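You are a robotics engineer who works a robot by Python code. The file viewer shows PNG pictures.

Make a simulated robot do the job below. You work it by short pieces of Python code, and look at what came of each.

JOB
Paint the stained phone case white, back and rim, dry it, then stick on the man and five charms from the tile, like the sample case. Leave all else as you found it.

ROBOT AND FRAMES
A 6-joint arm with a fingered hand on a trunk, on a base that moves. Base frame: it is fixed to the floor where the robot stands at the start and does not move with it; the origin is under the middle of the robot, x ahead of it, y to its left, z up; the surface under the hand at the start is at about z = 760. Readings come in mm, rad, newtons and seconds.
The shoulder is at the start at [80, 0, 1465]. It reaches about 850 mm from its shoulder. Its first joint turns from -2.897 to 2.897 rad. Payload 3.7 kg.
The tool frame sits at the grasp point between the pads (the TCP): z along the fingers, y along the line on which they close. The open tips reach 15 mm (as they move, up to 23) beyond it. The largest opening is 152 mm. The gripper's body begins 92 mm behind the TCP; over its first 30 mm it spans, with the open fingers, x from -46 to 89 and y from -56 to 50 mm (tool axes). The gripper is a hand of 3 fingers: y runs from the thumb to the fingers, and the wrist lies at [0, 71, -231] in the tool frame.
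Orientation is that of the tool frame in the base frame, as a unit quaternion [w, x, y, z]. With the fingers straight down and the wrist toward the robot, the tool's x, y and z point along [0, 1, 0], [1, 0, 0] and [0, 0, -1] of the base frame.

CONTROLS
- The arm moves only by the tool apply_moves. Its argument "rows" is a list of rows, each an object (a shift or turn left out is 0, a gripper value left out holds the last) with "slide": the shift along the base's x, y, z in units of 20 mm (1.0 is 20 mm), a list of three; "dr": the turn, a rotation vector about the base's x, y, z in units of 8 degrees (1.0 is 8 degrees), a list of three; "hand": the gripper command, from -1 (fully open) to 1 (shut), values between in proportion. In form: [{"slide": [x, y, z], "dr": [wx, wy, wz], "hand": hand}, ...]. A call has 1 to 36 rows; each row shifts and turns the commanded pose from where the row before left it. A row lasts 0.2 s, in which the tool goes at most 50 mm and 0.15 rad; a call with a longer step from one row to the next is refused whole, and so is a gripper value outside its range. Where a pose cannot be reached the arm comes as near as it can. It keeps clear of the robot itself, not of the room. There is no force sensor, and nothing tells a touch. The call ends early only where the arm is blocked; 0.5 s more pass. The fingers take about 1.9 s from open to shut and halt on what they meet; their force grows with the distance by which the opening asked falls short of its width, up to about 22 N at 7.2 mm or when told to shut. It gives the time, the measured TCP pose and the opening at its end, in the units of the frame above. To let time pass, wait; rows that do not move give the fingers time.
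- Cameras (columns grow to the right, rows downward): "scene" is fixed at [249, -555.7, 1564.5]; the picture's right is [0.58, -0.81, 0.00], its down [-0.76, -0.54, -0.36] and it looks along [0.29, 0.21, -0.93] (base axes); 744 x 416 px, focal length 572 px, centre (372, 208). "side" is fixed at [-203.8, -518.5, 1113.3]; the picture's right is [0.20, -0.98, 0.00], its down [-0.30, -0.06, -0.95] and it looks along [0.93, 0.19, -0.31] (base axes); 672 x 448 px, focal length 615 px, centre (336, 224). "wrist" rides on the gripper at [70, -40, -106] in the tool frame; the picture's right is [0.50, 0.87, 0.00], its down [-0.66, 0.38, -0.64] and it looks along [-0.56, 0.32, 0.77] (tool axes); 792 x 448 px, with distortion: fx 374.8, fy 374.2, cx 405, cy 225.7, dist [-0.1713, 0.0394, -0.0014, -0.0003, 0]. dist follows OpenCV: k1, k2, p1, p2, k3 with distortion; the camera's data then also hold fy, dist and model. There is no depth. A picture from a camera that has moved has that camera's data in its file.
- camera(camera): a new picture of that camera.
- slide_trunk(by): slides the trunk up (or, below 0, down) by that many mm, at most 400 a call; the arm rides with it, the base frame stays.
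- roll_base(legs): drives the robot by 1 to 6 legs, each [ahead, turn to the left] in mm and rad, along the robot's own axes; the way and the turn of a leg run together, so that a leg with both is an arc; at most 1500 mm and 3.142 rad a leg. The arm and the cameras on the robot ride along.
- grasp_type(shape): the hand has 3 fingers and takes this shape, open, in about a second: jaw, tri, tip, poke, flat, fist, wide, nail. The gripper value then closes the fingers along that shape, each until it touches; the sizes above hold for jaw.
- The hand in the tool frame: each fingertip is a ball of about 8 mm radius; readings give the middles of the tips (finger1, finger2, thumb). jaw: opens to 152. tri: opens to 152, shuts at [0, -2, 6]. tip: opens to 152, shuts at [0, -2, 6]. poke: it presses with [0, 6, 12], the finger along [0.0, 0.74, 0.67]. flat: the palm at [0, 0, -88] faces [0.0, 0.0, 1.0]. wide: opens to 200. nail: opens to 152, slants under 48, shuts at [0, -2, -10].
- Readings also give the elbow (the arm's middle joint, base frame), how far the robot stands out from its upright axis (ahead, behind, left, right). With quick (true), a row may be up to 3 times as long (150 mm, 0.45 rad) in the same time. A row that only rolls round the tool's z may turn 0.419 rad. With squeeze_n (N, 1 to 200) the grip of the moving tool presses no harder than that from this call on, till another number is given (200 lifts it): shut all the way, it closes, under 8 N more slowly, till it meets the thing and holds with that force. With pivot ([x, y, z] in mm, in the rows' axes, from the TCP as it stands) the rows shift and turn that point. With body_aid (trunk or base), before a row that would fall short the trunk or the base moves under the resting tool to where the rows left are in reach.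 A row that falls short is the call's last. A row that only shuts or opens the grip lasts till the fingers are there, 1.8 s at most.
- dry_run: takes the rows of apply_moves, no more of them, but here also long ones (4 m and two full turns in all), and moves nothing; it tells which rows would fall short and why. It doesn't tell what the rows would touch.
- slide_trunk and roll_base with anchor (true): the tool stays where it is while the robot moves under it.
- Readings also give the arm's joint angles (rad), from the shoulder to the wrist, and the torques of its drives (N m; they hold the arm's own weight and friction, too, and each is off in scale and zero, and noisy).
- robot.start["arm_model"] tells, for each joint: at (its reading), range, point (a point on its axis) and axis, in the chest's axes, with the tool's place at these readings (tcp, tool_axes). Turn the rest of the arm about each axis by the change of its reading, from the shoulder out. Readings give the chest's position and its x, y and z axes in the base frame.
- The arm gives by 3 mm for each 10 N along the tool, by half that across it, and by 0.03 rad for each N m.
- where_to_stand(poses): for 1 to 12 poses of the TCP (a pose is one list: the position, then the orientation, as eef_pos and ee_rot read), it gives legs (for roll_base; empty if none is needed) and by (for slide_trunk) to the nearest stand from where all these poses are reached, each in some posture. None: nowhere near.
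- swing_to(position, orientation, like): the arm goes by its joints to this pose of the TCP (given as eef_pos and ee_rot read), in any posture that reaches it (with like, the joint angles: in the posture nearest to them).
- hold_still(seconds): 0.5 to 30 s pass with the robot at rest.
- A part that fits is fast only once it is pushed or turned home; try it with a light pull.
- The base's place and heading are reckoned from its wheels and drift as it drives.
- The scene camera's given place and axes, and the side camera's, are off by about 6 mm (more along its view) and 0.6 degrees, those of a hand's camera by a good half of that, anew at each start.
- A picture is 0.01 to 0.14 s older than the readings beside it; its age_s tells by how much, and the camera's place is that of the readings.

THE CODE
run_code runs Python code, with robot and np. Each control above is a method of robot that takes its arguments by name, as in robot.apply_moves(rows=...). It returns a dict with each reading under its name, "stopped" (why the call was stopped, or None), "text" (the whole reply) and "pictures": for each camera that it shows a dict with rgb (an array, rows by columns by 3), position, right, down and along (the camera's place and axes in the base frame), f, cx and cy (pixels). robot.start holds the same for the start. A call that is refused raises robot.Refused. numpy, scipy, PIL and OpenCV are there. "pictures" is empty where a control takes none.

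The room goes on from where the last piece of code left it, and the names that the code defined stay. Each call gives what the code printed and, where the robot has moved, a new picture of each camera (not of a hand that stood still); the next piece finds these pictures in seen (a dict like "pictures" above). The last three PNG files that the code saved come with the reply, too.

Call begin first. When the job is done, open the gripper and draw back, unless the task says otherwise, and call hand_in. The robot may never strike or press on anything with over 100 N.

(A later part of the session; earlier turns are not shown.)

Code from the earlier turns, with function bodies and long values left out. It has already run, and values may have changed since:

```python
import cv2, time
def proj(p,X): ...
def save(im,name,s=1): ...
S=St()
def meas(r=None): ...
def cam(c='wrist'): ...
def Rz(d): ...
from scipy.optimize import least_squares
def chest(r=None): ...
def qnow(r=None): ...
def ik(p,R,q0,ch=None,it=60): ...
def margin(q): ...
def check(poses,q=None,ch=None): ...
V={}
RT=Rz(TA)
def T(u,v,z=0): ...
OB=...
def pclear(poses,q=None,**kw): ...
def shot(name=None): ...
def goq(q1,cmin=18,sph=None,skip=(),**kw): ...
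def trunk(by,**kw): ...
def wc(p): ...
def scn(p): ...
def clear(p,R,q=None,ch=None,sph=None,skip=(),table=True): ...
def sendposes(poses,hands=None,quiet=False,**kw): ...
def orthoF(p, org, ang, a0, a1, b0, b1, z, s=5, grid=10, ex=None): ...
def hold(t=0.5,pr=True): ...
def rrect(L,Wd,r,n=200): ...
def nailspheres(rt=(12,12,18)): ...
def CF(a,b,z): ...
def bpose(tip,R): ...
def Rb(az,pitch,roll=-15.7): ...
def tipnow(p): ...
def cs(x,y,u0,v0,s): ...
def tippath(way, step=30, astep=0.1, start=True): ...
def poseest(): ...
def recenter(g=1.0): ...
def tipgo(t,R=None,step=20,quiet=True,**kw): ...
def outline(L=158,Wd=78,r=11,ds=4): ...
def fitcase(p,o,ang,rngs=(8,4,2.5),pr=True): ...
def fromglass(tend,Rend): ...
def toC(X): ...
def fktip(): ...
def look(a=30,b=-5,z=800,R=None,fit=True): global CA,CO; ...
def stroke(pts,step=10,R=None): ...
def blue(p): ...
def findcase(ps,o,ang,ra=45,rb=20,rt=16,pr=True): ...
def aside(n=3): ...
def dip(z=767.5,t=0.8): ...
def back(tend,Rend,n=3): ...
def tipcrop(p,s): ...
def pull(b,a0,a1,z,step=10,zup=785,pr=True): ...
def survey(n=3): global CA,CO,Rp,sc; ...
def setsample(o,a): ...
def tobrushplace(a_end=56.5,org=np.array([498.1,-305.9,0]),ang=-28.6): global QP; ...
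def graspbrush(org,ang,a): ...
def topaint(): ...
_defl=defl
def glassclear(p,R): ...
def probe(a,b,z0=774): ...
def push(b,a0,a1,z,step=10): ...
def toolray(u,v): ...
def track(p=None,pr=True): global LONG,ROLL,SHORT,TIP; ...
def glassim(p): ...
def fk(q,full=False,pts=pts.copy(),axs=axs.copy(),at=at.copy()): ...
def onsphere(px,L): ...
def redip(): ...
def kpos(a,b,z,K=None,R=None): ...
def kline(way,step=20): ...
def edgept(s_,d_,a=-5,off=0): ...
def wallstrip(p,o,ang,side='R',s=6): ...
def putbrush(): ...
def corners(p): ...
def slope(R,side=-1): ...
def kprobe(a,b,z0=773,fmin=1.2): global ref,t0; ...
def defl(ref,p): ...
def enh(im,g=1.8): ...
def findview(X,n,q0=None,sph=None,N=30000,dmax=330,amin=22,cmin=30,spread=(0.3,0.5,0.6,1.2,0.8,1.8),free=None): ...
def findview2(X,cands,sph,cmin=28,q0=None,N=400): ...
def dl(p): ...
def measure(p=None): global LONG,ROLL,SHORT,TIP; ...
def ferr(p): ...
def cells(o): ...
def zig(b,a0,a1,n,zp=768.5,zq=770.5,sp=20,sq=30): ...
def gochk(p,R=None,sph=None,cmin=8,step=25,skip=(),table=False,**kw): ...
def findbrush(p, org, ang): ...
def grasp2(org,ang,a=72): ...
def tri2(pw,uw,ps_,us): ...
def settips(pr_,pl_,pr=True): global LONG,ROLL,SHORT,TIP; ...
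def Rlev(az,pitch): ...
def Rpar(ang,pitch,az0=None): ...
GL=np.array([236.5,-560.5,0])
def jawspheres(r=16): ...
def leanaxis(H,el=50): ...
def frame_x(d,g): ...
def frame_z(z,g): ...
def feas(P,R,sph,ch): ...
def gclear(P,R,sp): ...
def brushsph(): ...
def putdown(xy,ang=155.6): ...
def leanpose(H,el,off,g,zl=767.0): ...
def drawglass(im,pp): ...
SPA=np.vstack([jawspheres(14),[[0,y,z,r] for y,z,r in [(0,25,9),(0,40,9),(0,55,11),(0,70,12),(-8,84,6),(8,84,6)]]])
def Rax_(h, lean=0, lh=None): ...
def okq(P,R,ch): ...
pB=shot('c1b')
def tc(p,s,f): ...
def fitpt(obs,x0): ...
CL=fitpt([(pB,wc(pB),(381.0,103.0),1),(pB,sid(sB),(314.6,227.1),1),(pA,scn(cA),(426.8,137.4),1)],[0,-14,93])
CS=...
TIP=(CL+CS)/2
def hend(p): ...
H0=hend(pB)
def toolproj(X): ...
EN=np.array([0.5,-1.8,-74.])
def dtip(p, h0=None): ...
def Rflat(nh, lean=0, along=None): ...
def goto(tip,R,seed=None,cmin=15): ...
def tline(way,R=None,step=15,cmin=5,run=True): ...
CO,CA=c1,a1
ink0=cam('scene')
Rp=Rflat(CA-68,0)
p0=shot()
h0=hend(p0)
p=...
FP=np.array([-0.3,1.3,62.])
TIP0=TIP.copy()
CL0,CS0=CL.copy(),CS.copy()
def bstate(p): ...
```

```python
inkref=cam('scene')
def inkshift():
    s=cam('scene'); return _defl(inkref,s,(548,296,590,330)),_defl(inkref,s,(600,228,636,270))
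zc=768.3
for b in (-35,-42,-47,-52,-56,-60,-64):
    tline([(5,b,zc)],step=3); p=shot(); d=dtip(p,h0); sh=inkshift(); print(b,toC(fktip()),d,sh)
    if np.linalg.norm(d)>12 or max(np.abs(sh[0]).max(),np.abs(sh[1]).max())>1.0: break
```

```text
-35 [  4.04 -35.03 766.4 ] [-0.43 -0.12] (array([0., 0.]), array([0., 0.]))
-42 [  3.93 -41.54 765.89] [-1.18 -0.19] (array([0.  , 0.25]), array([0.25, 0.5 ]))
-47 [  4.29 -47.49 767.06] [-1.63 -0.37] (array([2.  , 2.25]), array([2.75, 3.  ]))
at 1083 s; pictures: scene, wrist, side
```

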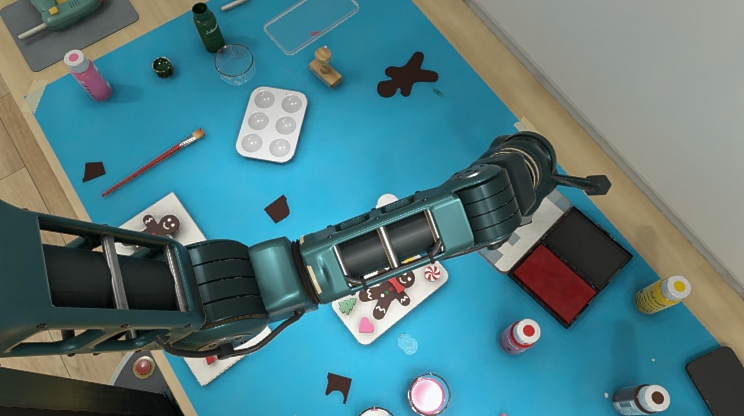

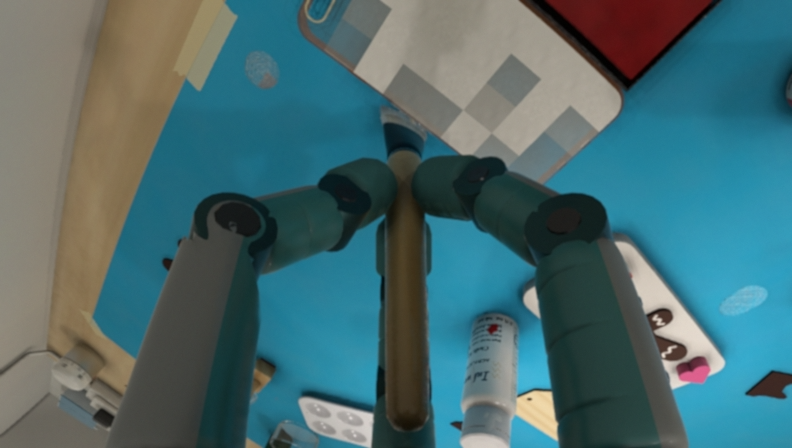

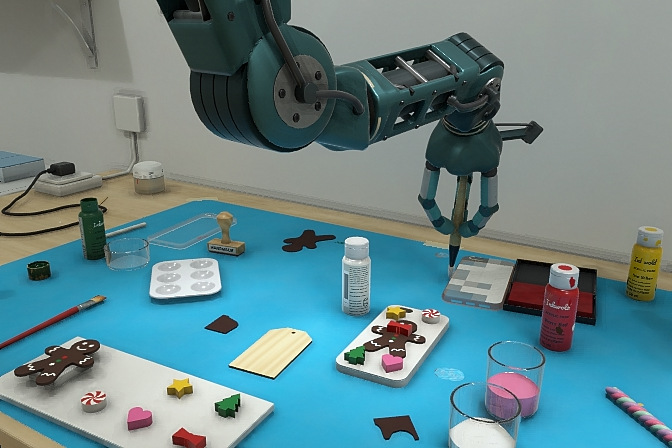

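```python
sc=scn(cam('scene')); p=shot(); c1,a1=findcase([wc(p)],CF(0,-90,0),CA+8,ra=25,rb=20); print(toC(c1),a1)
tcur=S.p+S.R@TIP; CO,CA=c1,a1; a0,b,_=toC(tcur); print(a0,b)
way=[]
for k in range(10):
    b-=0.8; way.append((a0+25*(-1)**k,b,zc))
way.append((a0,b-0.4,zc)); tline(way,step=25); p=shot(); print(toC(fktip()),dtip(p,h0),inkshift())
tline([(a0,b+10,zc),(a0,b+20,800)],step=10)
c1,a1=findcase([wc(p)],CF(0,-8,0),CA,ra=25,rb=15); print(toC(c1),a1); CO,CA=c1,a1
res=findview2(CF(0,39,765),[CF(a,b_,z) for a in (-60,0,60) for b_ in (130,180) for z in (900,940,980)],SPA,N=1500,cmin=22)
print(len(res))
for r in res[:6]: print(r,toC(r[2]))
```

```text
coarse 16.2 [ 598.26 -570.15] -9.17405262624531
case [ 598.07 -569.36] -10.92 grow -0.12 n 51 mad 0.03
[  7.13 -85.73   0.  ] -10.921110846769304
3.4523475562164063 38.63391567120867
[  1.8   30.08 765.9 ] [-1.95  0.01] (array([6.5, 7. ]), array([7.5, 8.5]))
coarse 15.9 [ 598.23 -579.07] -11.921110846769302
case [ 598.96 -578.96] -12.04 grow -0.16 n 50 mad 0.11
[ 2.7  -9.26  0.  ] -12.03735542437204
211
(np.float64(0.84), array([-0.15,  0.45,  1.29, -0.07, -1.22,  2.26]), array([ 684.75, -464.34,  980.  ]), -0.1, -0.4, (38.0, 'table', 34)) [ 60. 130. 980.]
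(np.float64(1.06), array([-0.19,  0.46,  1.26, -0.27, -1.28,  2.15]), array([ 684.75, -464.34,  980.  ]), -0.4, -0.35, (59.2, 'ink1', 34)) [ 60. 130. 980.]
(np.float64(1.08), array([-0.14,  0.21,  1.63,  0.07, -1.3 ,  1.73]), array([ 636.5 , -402.92,  980.  ]), -0.1, -0.4, (44.6, 'white', 12)) [ -0. 180. 980.]
(np.float64(1.09), array([-0.17,  0.2 ,  1.48, -0.04, -1.14,  1.76]), array([ 636.5 , -402.92,  940.  ]), -0.1, -0.4, (22.5, 'table', 34)) [ -0. 180. 940.]
(np.float64(1.1), array([-0.24,  0.49,  1.12, -0.17, -1.25,  2.05]), array([ 695.18, -415.44,  940.  ]), -0.1, -0.4, (30.0, 'table', 34)) [ 60. 180. 940.]
(np.float64(1.1), array([-0.13,  0.22,  1.63,  0.09, -1.32,  1.71]), array([ 636.5 , -402.92,  980.  ]), -0.1, -0.4, (46.4, 'white', 12)) [ -0. 180. 980.]
at 1091 s; pictures: scene, wrist, side
```

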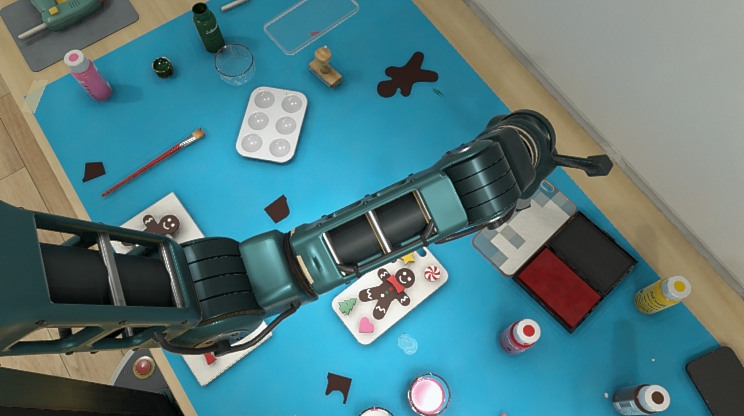

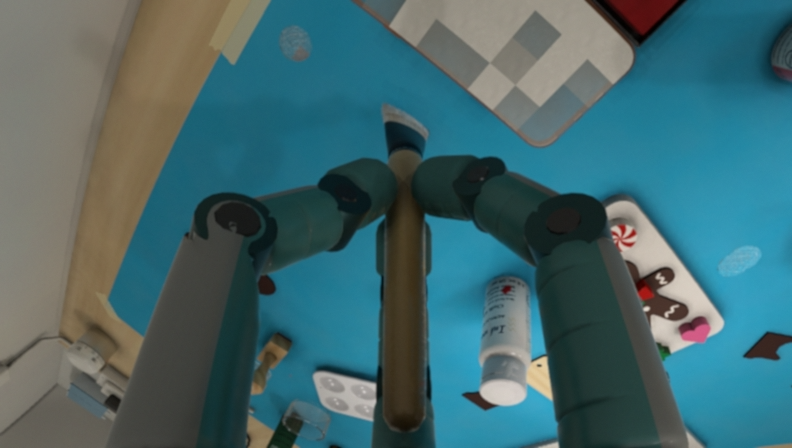

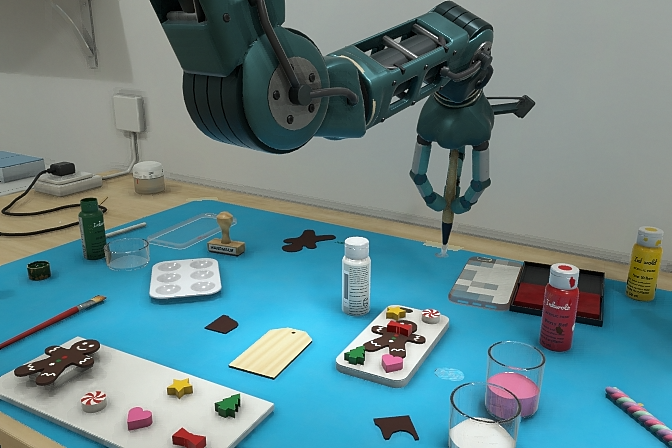

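```python
goq(res[4][1],cmin=18,sph=SPA); p=shot('w3')
def strip(p,side,s=7):
    if side in 'RL': t=np.arange(-75,75,1/s); ab=np.c_[t,np.full_like(t,-39 if side=='R' else 39)]
    else: t=np.arange(38,-38,-1/s); ab=np.c_[np.full_like(t,-79 if side=='N' else 79),t]
    zz=np.arange(774,756,-1/s); A=(CO[:2]+ab@Rz(CA)[:2,:2].T)
    X=np.concatenate([np.c_[A,np.full(len(t),z)] for z in zz]); uv=proj(p,X).astype(np.float32).reshape(len(zz),len(t),2)
    return cv2.remap(p['rgb'],uv[...,0],uv[...,1],cv2.INTER_CUBIC)
save(enh(strip(wc(p),'L'),1.5),'w.png')
```

```text
t 1094.4 cmd [ 606.24 -474.75  860.58] err [-0.94  1.85 -0.88] aerr [ 0.05 -0.07  0.49] fk [-1.71  0.44 -2.42] gap 9.1 tq [1.01, 13.47, -0.02, 5.61, -0.32, 0.33, -0.14]
at 1094 s; pictures: scene, wrist, side, w.png
```

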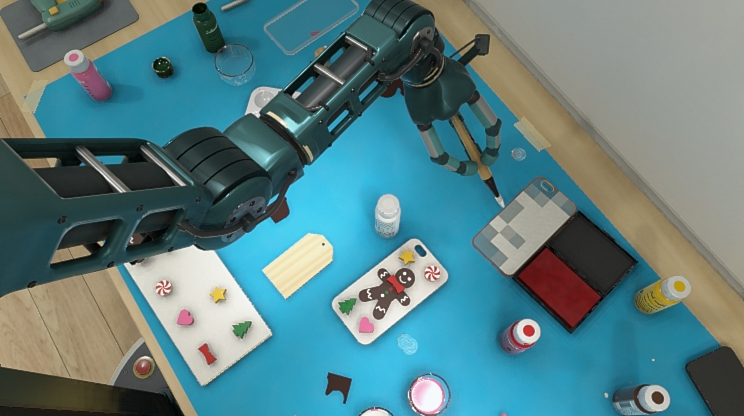

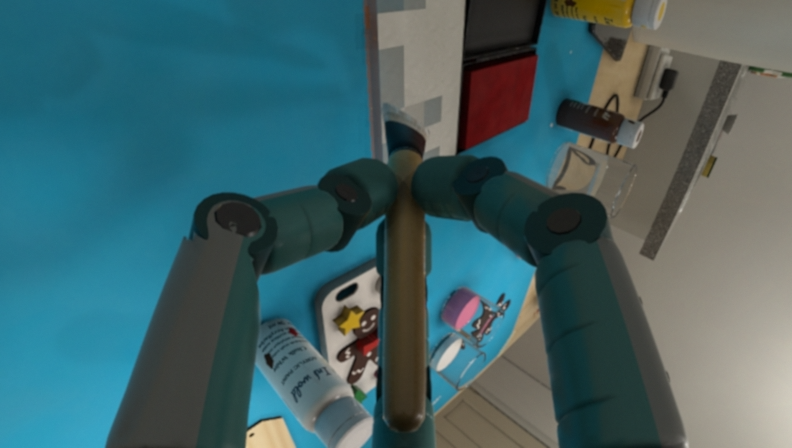

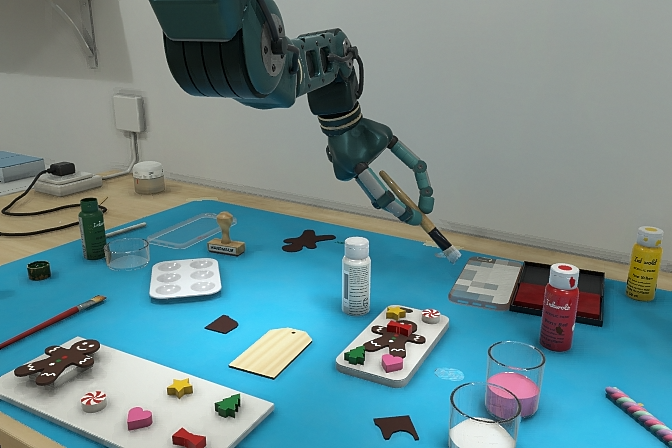

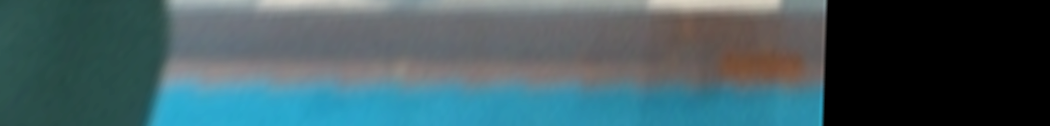

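```python
def upd(p=None):
    # follow the slow slide of the brush in the grip
    global TIP,CL,CS
    p=shot() if p is None else p; sl=(H0[1]-hend(p)[1])/4.8-0.2; assert -12<sl<20,sl
    TIP=TIP0+[0,0,sl]; CL=CL0+[0,0,sl]; CS=CS0+[0,0,sl]; return round(sl,1)
print('slide',upd(),S.last['finger_gap'])
def refit(guess=None,ang=None,ra=25,rb=25,rt=12,wrist=False):
    global CO,CA,sc
    sc=scn(cam('scene')); c1,a1=findcase([sc]+([wc(shot())] if wrist else []),CO if guess is None else guess,CA if ang is None else ang,ra=ra,rb=rb,rt=rt); print('moved',toC(c1),round(a1-CA,1),'uv',(c1@RT)[:2]); CO,CA=c1,a1
Rp=Rflat(-100,35); goto(CF(0,-8,800),Rp); tline([(0,-8,776),(0,-8,765)],step=4); print(toC(fktip()))
tline([(0,95,765)],step=4); tline([(0,98,776),(0,98,800)],step=8); refit(CF(0,100,0)); print(upd())
```

```text
slide 1.3 9.1
Traceback (most recent call last):
  File "code163", line 10, in <module>
    Rp=Rflat(-100,35); goto(CF(0,-8,800),Rp); tline([(0,-8,776),(0,-8,765)],step=4); print(toC(fktip()))
                       ~~~~^^^^^^^^^^^^^^^^^
  File "code149", line 6, in goto
    assert sol,'no ik'
           ^^^
AssertionError: no ik
at 1094 s; pictures: none, as the robot has not moved
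```

```python
cp,cR=chest(); U=Rz(-19.1)[:,0]; Vv=Rz(-19.1)[:,1]; print((cp@RT))
seeds=[np.array(s_) for s_ in ([0.2,0.4,1.2,0.7,-1.5,1.3],[-0.1,0.4,1.2,-0.7,-1.5,-1.5],[0.4,0.3,1.3,0.7,-1.0,2.6],[0.0,0.3,1.4,-0.2,-1.0,-2.6],[1.25,0.13,1.77,0.77,-1.76,2.44],[1.0,0.1,1.7,-0.6,-1.5,-1.5])]
for du in (0,50,85):
  for dz in (-100,-50,0):
    ch=(cp+du*U+[0,0,dz],cR); row=''
    for nh,sg in ((160.9,1),(-19.1,-1)):
      for ln in (5,12,20,28):
        R=Rflat(nh,sg*ln); row+=f' {round(nh)}/{ln}:'+''.join('X' if okq(T(876,v,765)-R@TIP,R,ch) is not None else '.' for v in (-370,-300,-230))
    print(du,dz,row)
```

```text
[ 143.41 -236.6  1376.6 ]
0 -100  161/5:... 161/12:... 161/20:... 161/28:XXX -19/5:... -19/12:... -19/20:... -19/28:..X
0 -50  161/5:... 161/12:... 161/20:... 161/28:... -19/5:... -19/12:... -19/20:... -19/28:...
0 0  161/5:... 161/12:... 161/20:... 161/28:... -19/5:... -19/12:... -19/20:... -19/28:...
50 -100  161/5:... 161/12:XX. 161/20:XXX 161/28:XXX -19/5:... -19/12:..X -19/20:.XX -19/28:XXX
50 -50  161/5:... 161/12:... 161/20:XX. 161/28:XXX -19/5:... -19/12:... -19/20:..X -19/28:.XX
50 0  161/5:... 161/12:... 161/20:... 161/28:XX. -19/5:... -19/12:... -19/20:... -19/28:..X
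85 -100  161/5:XX. 161/12:XXX 161/20:XXX 161/28:XXX -19/5:..X -19/12:.XX -19/20:XXX -19/28:XXX
85 -50  161/5:... 161/12:XX. 161/20:XXX 161/28:XXX -19/5:... -19/12:..X -19/20:.XX -19/28:XXX
85 0  161/5:... 161/12:... 161/20:XXX 161/28:XXX -19/5:... -19/12:... -19/20:..X -19/28:.XX
at 1094 s; pictures: none, as the robot has not moved
```

```python
def findR(pts_,cands,cmin=12,ch=None):
    # first orientation that reaches all tip points with clearance
    ch=ch or chest(); out=[]
    for nm,R in cands:
        for s_ in [qnow()]+seeds:
            q=s_; m=1e9; q0=None
            for X in pts_:
                q,e=ik(X-R@TIP,R,q,ch)
                if e>1e-3 or margin(q)<0.08 or q[2]<0.44: m=-99; break
                q0=q if q0 is None else q0; m=min(m,clear(X-R@TIP,R,q,ch=ch,sph=SPA[:-4])[0])
            if m>cmin: out.append((nm,m,q0,R)); break
    return out
OB['ink1']=(547,-673,66,776); OB['ink2']=(617,-688,66,776)
gochk(S.p+[0,0,85],sph=SPA); trunk(-70)
pts_=[CF(-95,0,800),CF(-95,0,765),CF(-30,0,765),CF(45,0,765),CF(45,30,765),CF(45,-30,765)]
for r in findR(pts_,[(ln,Rflat(CA+180,ln)) for ln in (5,10,15,20,25)],cmin=3): print(r[:3])
```

```text
trunk [57.8, -270.6, 1307.8] [605.6, -472.0, 874.5] None
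(5, 32.1, array([-0.07,  0.37,  1.68, -0.99, -1.84, -1.81]))
(10, 31.6, array([-0.06,  0.3 ,  1.78, -0.98, -1.81, -1.77]))
(15, 30.9, array([-0.06,  0.23,  1.87, -0.95, -1.77, -1.71]))
(20, 29.9, array([-0.05,  0.16,  1.95, -0.93, -1.72, -1.64]))
(25, 28.8, array([-0.04,  0.08,  2.01, -0.91, -1.65, -1.56]))
at 1097 s; pictures: scene, wrist, side
```

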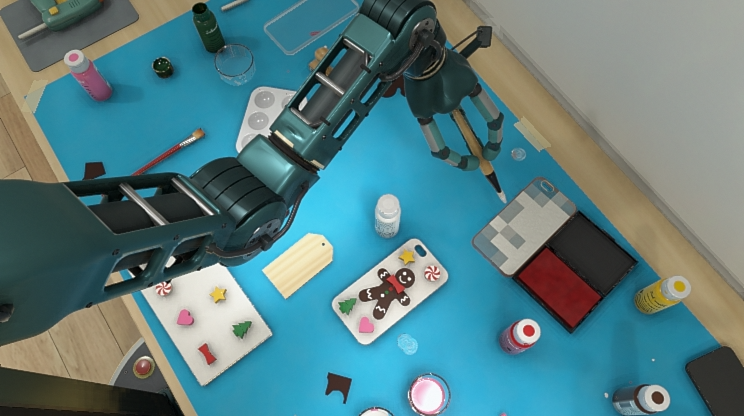

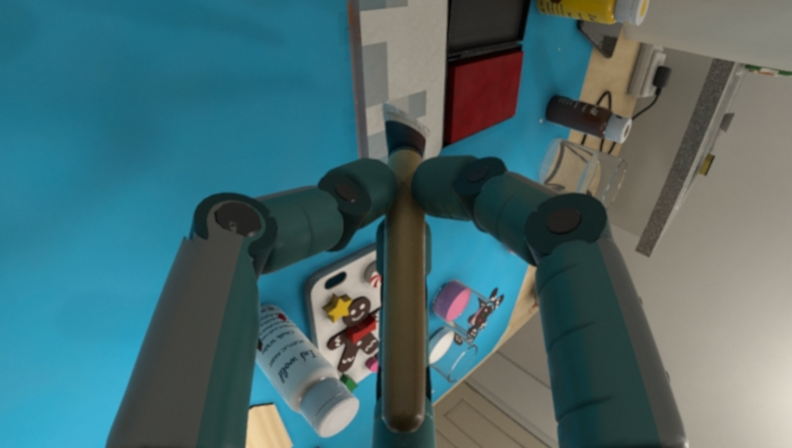

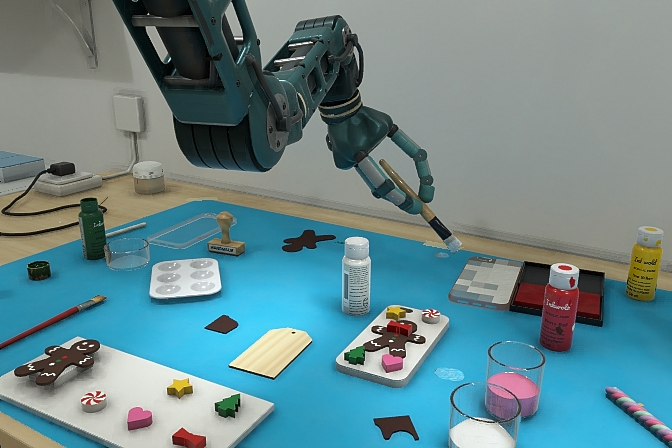

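```python
refit()
Rp=Rflat(CA+183,5); goto(CF(-94,0,805),Rp,seed=[-0.07,0.37,1.68,-0.99,-1.84,-1.81]); print(upd())
def lower(a,b,zt=765.0):
    tline([(a,b,774)],step=12); dz=fktip()[2]-774; tline([(a,b,zt-dz)],step=5); print('lower',toC(fktip())); return zt-dz
zc=lower(-94,0); h0=hend(shot())
tline([(-80,0,zc),(-10,8,zc)],step=7); p=shot('u1'); print(toC(fktip()),dtip(p,h0))
s=cam('side'); save(s['rgb'][220:310,400:560],'s.png',6)
```

```text
coarse 30.4 [ 599.87 -577.11] -12.037355424372038
case [ 598.87 -577.49] -11.48 grow 0.3 n 105 mad 0.21
moved [-0.4   1.43  0.  ] 0.6 uv [ 754.87 -349.73]
1.0
lower [-94.36  -1.92 765.77]
[-10.74   7.74 764.91] [0.36 0.01]
at 1112 s; pictures: scene, wrist, side, s.png
```

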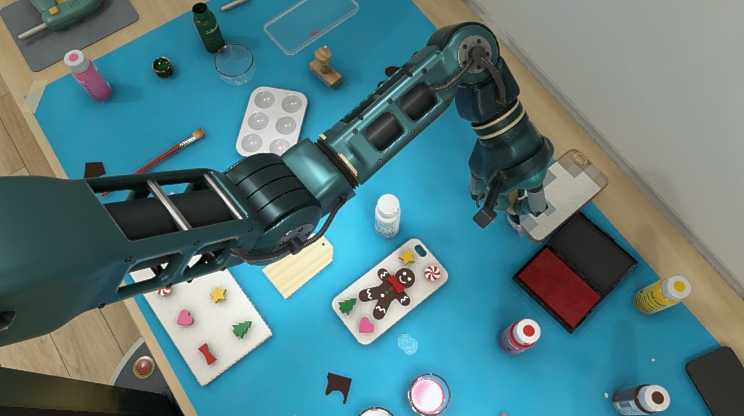

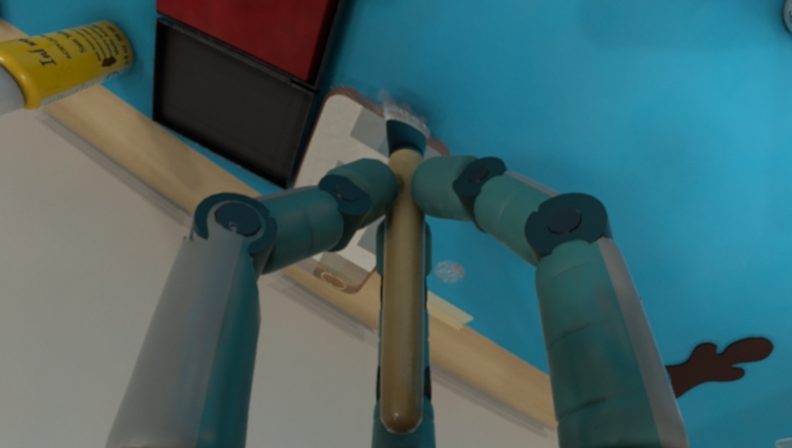

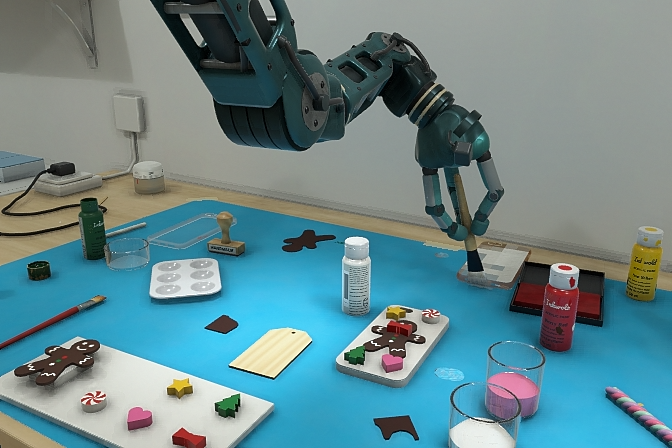

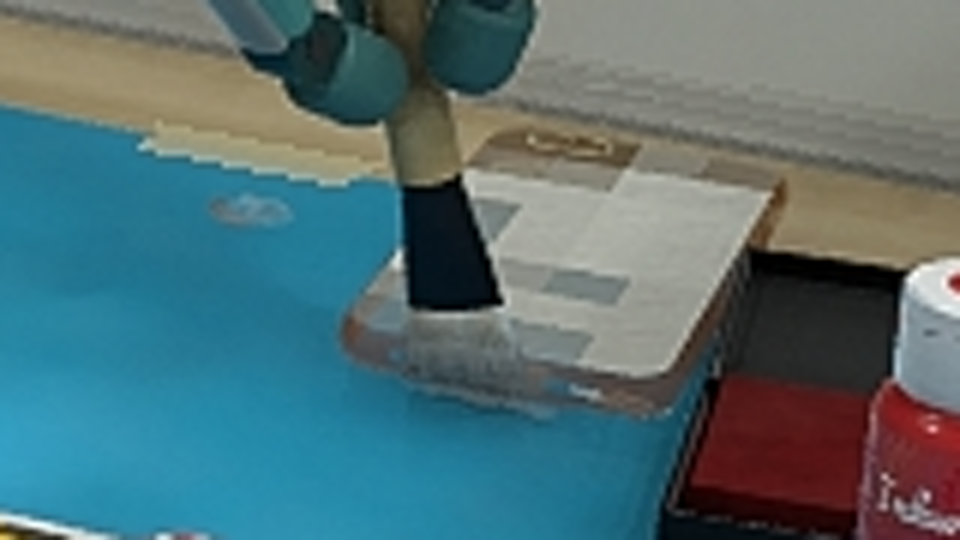

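```python
for a in np.arange(5,56,5.):
    tline([(a,8+(a+10)*0.05,zc)],step=4); p=shot(); d=dtip(p,h0); print(a,toC(fktip()),(fktip()@RT)[0].round(1),d)
    if np.linalg.norm(d)>6: break
```

```text
5.0 [  3.84   7.58 765.76] 757.7 [0.2  0.04]
10.0 [  8.47   7.12 765.68] 762.3 [ 0.32 -0.06]
15.0 [ 13.74   7.2  764.97] 767.5 [ 0.35 -0.  ]
20.0 [ 18.82   7.79 765.56] 772.5 [0.18 0.01]
25.0 [ 24.49   7.98 766.02] 778.1 [0.19 0.03]
30.0 [ 30.17   8.81 765.84] 783.6 [ 0.16 -0.02]
35.0 [ 33.71   9.6  765.39] 787.0 [0.38 0.04]
40.0 [ 39.94   8.96 766.38] 793.3 [0.36 0.02]
45.0 [ 43.55   9.01 765.41] 796.8 [ 3.7  -0.03]
50.0 [ 49.54  10.01 766.39] 802.6 [ 6.9  -0.02]
at 1121 s; pictures: scene, wrist, side
```

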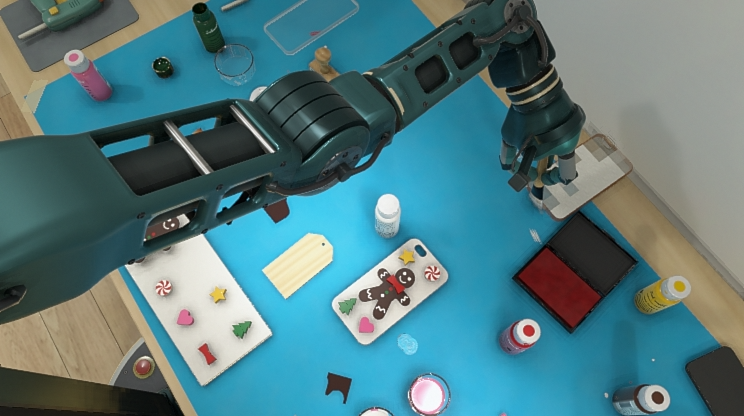

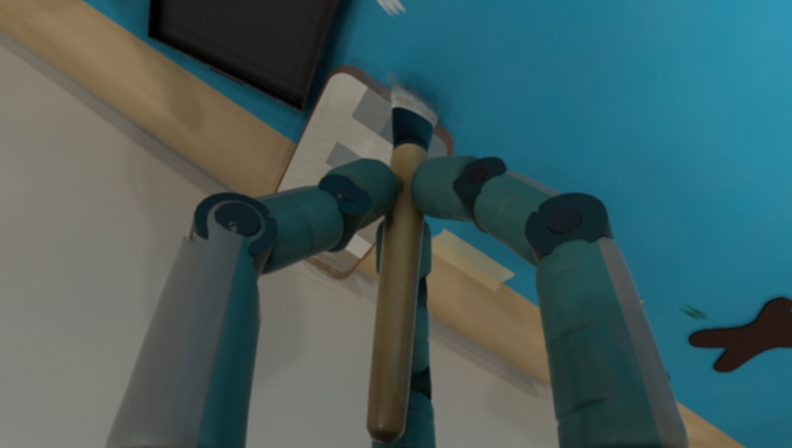

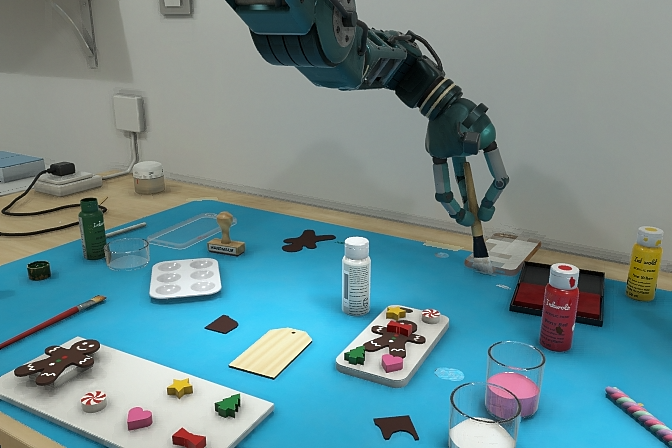

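```python
tip=S.p+S.R@TIP; ub,vb=(tip@RT)[:2]; print(ub,vb)
def uline(way,step=15,R=None,cmin=5):
    R=S.R if R is None else R
    ps=tippath([(T(*w),R) for w in way],step=step); ok,i=check(ps); c=pclear(ps,sph=SPA[:-4]); assert ok and c[0]>cmin,(i,c); sendposes(ps,quiet=True)
ims=[]; ub+=3
for dv in (0,-14,14,-14,14,0):
    uline([(ub,vb+dv,zc)],step=14); p=shot(); print(dv,dtip(p,h0)); ims.append(p['rgb'][30:200,290:490])
save(enh(np.vstack([np.hstack(ims[:3]),np.hstack(ims[3:])]),1.4),'w.png',2.4)
s=cam('side'); save(s['rgb'][220:310,420:580],'s.png',6)
```

```text
802.9662887247865 -332.2023389272071
0 [8.04 0.12]
-14 [8.48 3.61]
14 [8.05 1.36]
-14 [8.19 2.52]
14 [8.35 1.56]
0 [8.48 3.32]
at 1127 s; pictures: scene, wrist, side, w.png, s.png
```

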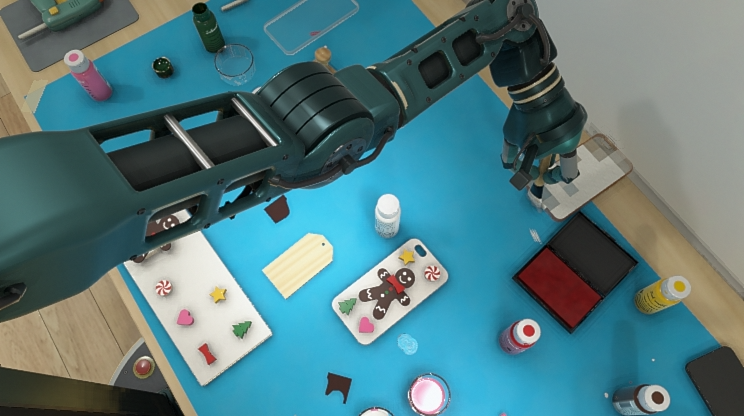

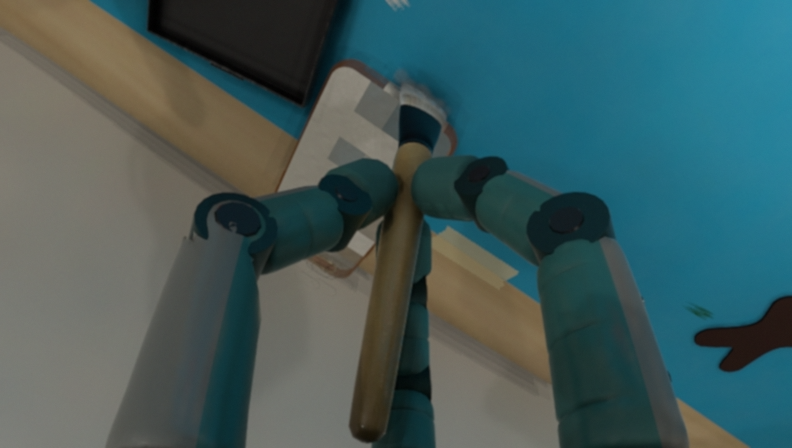

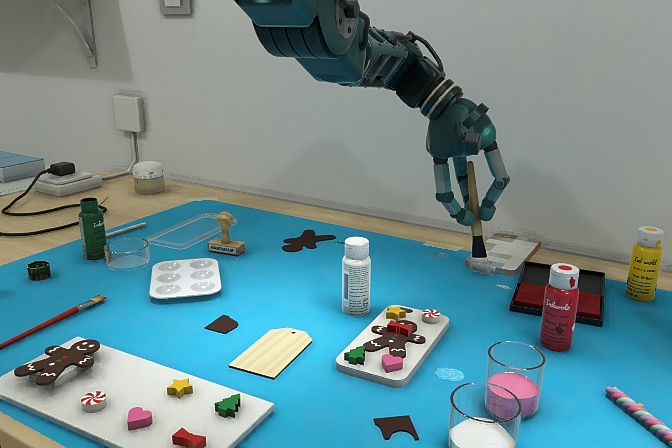

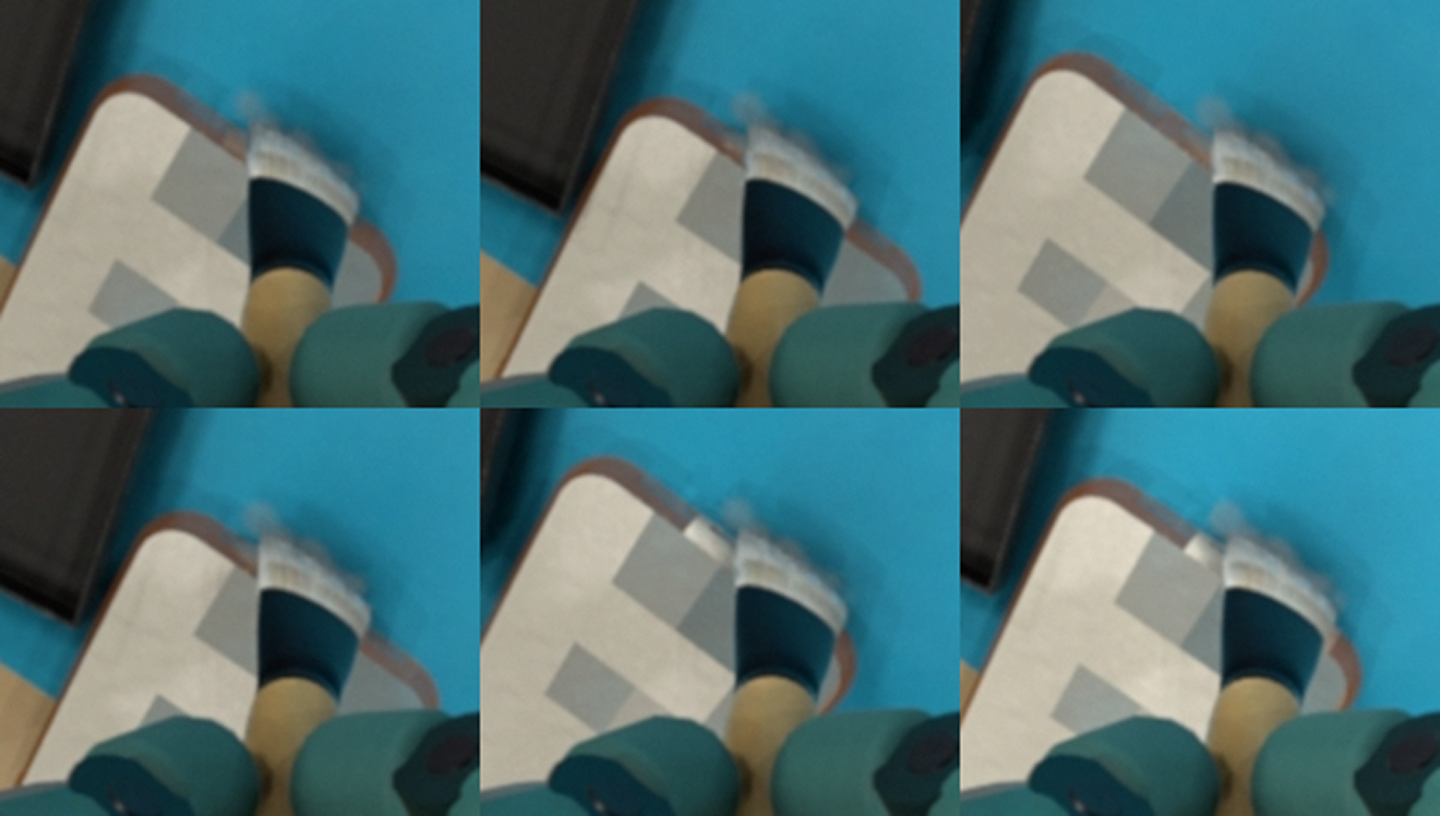

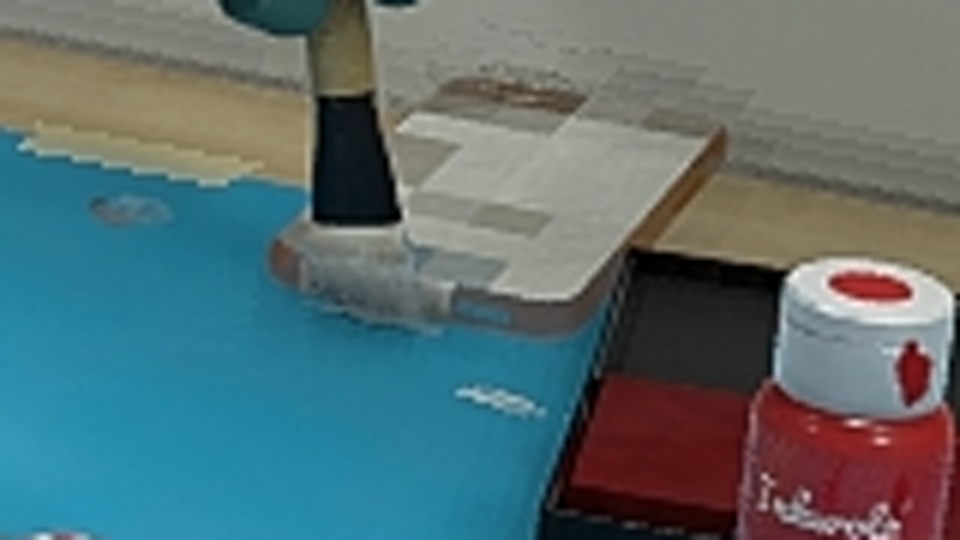

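```python
g=T(955-79,-342,0); p=shot()
c1,a1=findcase([wc(p),scn(cam('scene'))],g,-18,ra=6,rb=16,rt=8); print((c1@RT)[:2],a1); CO,CA=c1,a1
print(toC(S.p+S.R@TIP))
im=orthoF(wc(p),CO,CA,-110,90,-70,70,769,4); save(im,'o.png')
```

```text
coarse 17.6 [ 716.02 -609.34] -21.0
case [ 716.3  -609.84] -20.13 grow 0.27 n 34 mad 0.1
[ 876.41 -341.88] -20.129404619908797
[-70.61   8.41 765.88]
at 1127 s; pictures: o.png
```

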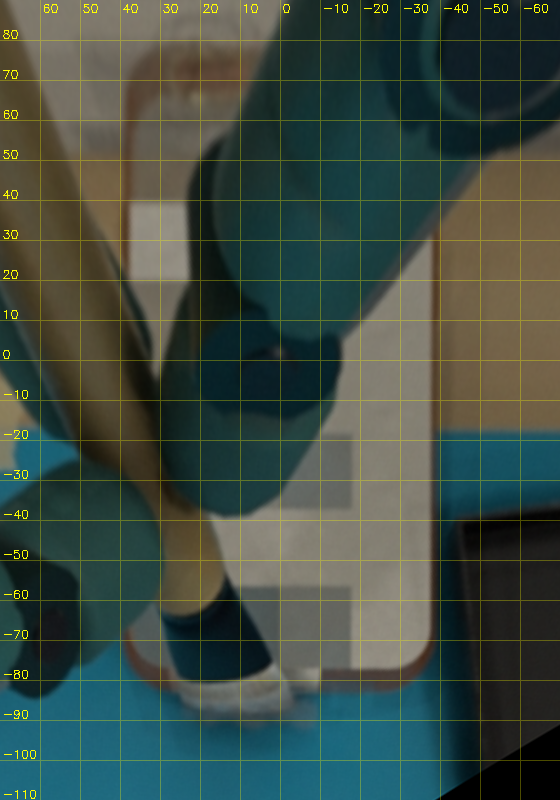

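```python
ims=[]
for b in (-25,26,-25,26,-25,0):
    tline([(-71,b,zc)],step=14); p=shot(); print(b,dtip(p,h0)); ims.append(p['rgb'][30:200,290:490])
tline([(-92,0,zc),(-100,0,790)],step=8); p=shot('r1'); print(upd(p),dtip(p,h0))
save(enh(np.vstack([np.hstack(ims[:3]),np.hstack(ims[3:])]),1.4),'w.png',2.4)
s=cam('side'); save(s['rgb'][220:310,420:580],'s.png',6)
```

```text
-25 [8.89 3.11]
26 [ 8.61 -0.74]
-25 [ 8.55 -0.22]
26 [ 8.77 -1.06]
-25 [9.06 0.35]
0 [ 8.84 -1.55]
1.4 [-0.12  1.02]
at 1136 s; pictures: scene, wrist, side, w.png, s.png
```

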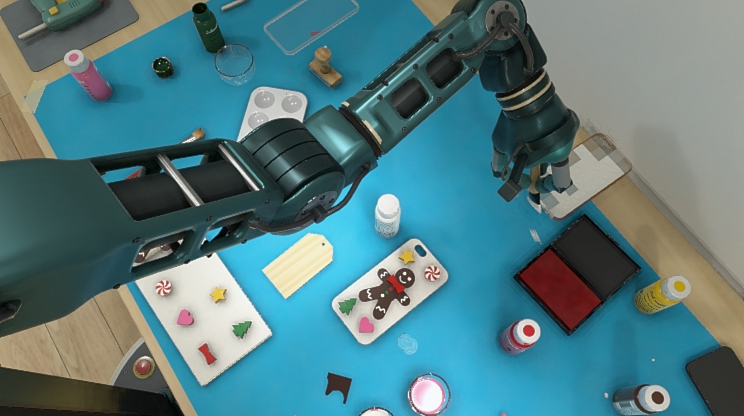

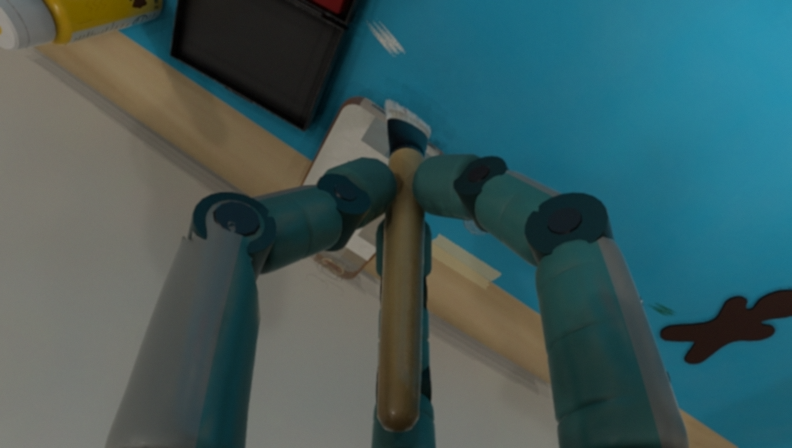

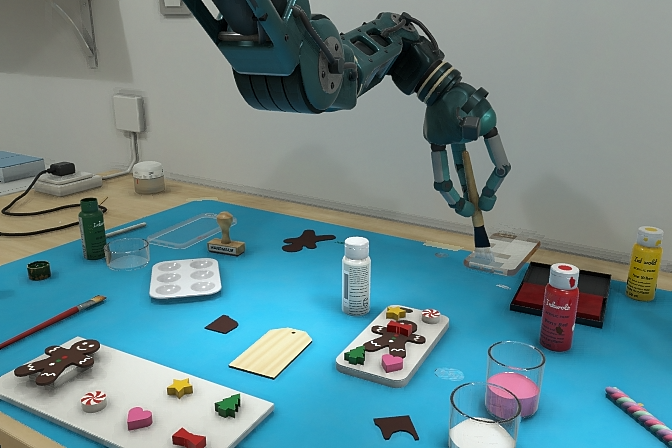

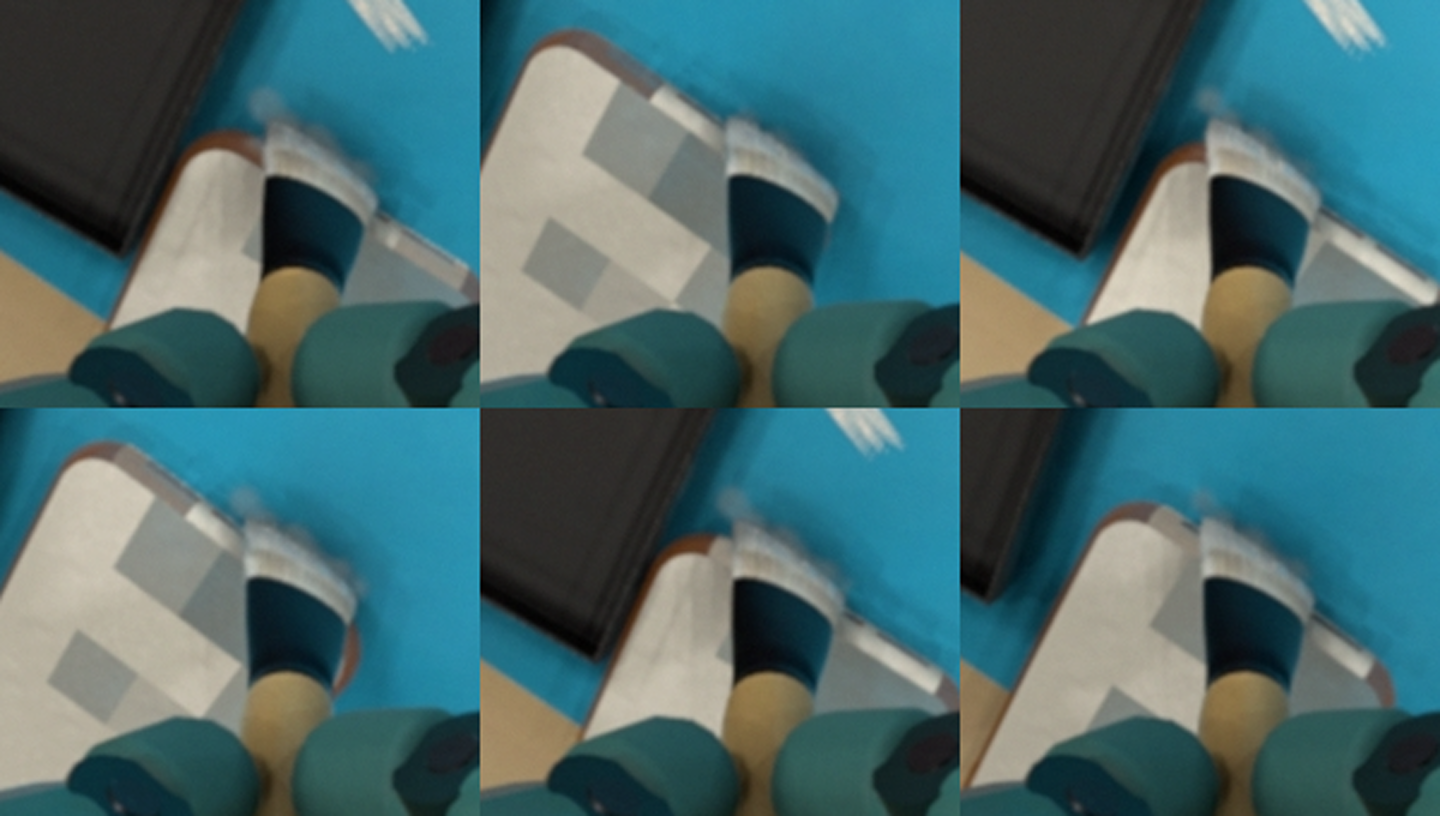

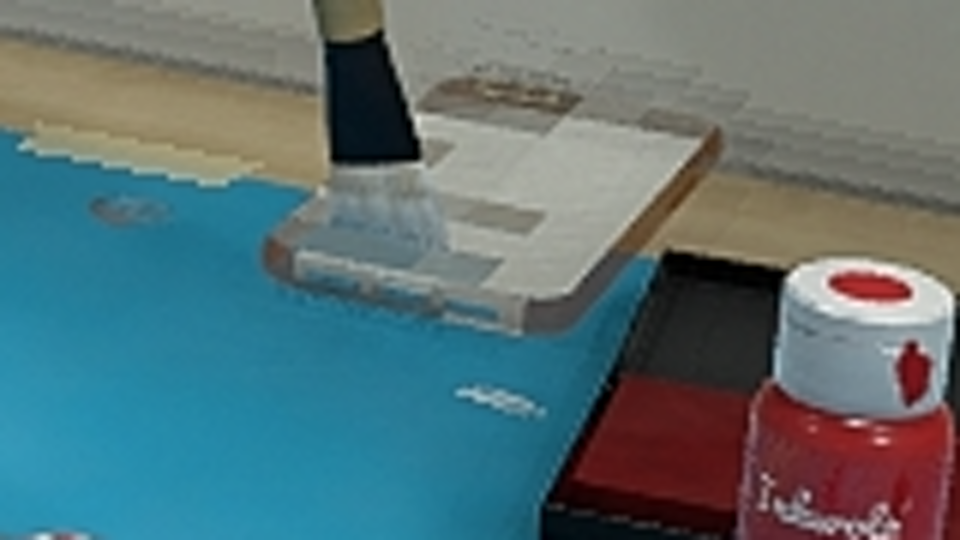

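```python
print(S.last['text'][-900:])
cp,cR=chest()
for du in (80,):
  for dz in (-20,40,100,160):
    ch=(cp+du*U+[0,0,dz],cR)
    c=[((nh,ln),Rflat(nh,ln)) for nh in range(-180,180,30) for ln in (-12,0,12)]
    sk=OB.pop('whiteg')
    r=findR([np.r_[GL[:2],z] for z in (840,770)],c,cmin=15,ch=ch); OB['whiteg']=sk
    print(du,dz,[(x[0],x[1],x[2].round(1).tolist()) for x in r][:8])
```

```text
t: 1136.5
eef_pos: [616.1, -554.0, 875.3]
ee_rot: [0.046, 0.16, 0.978, -0.128]
finger_gap: 9.4
shape: tri
fingertips: [[11.2, 5.5, 5.6], [-10.8, 5.6, 5.0], [0.2, -12.0, 5.6]]
joint angles: [-0.096, 0.71, 0.0, 1.03, -0.946, -1.635, -1.573]
joint torques: [0.41, 16.42, -0.01, 4.79, -0.89, 0.23, 0.0]
elbow: [374.2, -360.1, 1069.8]
joints allow a turn about the tool's z of: [0.873, -1.222]
trunk travel left (down, up): [-668.0, 172.0]
robot x, y, heading: [55.1, -268.9, -0.355]
stands out: [673.0, 268.0, 304.0, 304.0]
chest position: [57.8, -270.6, 1307.8]
chest axes: [[0.9381, -0.3464, 0.0], [0.3464, 0.9381, 0.0], [0.0, 0.0, 1.0]]
80 -20 []
80 40 [((-150, 12), 48.2, [1.8, -0.3, 2.5, 0.8, -1.6, 2.6]), ((-120, 0), 49.4, [1.8, -0.3, 2.5, 1.0, -1.8, 2.2])]
80 100 [((-150, -12), 15.8, [1.0, -0.7, 2.4, 0.0, -0.7, 2.9]), ((-150, 0), 49.4, [1.6, -0.6, 2.4, 0.6, -1.1, 2.4]), ((-150, 12), 48.2, [1.8, -0.4, 2.3, 0.8, -1.4, 2.4]), ((-120, -12), 48.6, [1.8, -0.5, 2.3, 1.0, -1.5, 1.7]), ((-120, 0), 49.4, [1.8, -0.3, 2.3, 1.0, -1.7, 2.0]), ((-120, 12), 48.2, [1.8, -0.1, 2.1, 1.0, -1.8, 2.2]), ((150, -12), 32.6, [0.4, -0.2, 2.1, -1.0, -1.8, -2.0])]
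80 160 [((-150, 0), 49.4, [1.6, -0.6, 2.2, 0.7, -0.9, 2.2]), ((-150, 12), 48.2, [1.8, -0.4, 2.1, 0.9, -1.3, 2.2]), ((-120, -12), 48.6, [1.8, -0.5, 2.1, 1.0, -1.4, 1.5]), ((-120, 0), 49.4, [1.8, -0.4, 2.0, 0.9, -1.6, 1.8]), ((-120, 12), 48.2, [1.8, -0.2, 1.9, 0.9, -1.7, 2.0]), ((-90, -12), 48.6, [1.8, -0.3, 2.0, 1.0, -1.9, 1.3]), ((150, -12), 32.3, [0.4, -0.2, 1.9, -1.0, -1.7, -1.8])]
at 1136 s; pictures: none, as the robot has not moved
```

```python
uline([(760,-330,850),(700,-330,850)],step=25)
pb=shot('mv0')
r=robot.roll_base(legs=[[80,0.02]]); S.last=r; S.p,S.R=meas(r); print(r['stopped'],r['robot x, y, heading'],r['chest position'],r['eef_pos'])
hold(0.5,False); pa=shot('mv1'); sc=scn(cam('scene'))
A=orthoF(wc(pb),T(760,-330,0),-19.1,-200,200,-250,250,760,2,0); B=orthoF(wc(pa),T(760,-330,0),-19.1,-200,200,-250,250,760,2,0)
save((0.5*A+0.5*B).astype(np.uint8),'o.png')
```

```text
None [131.3, -295.3, -0.333] [130.1, -296.7, 1306.6] [625.1, -537.4, 937.3]
at 1140 s; pictures: scene, wrist, side, o.png
```

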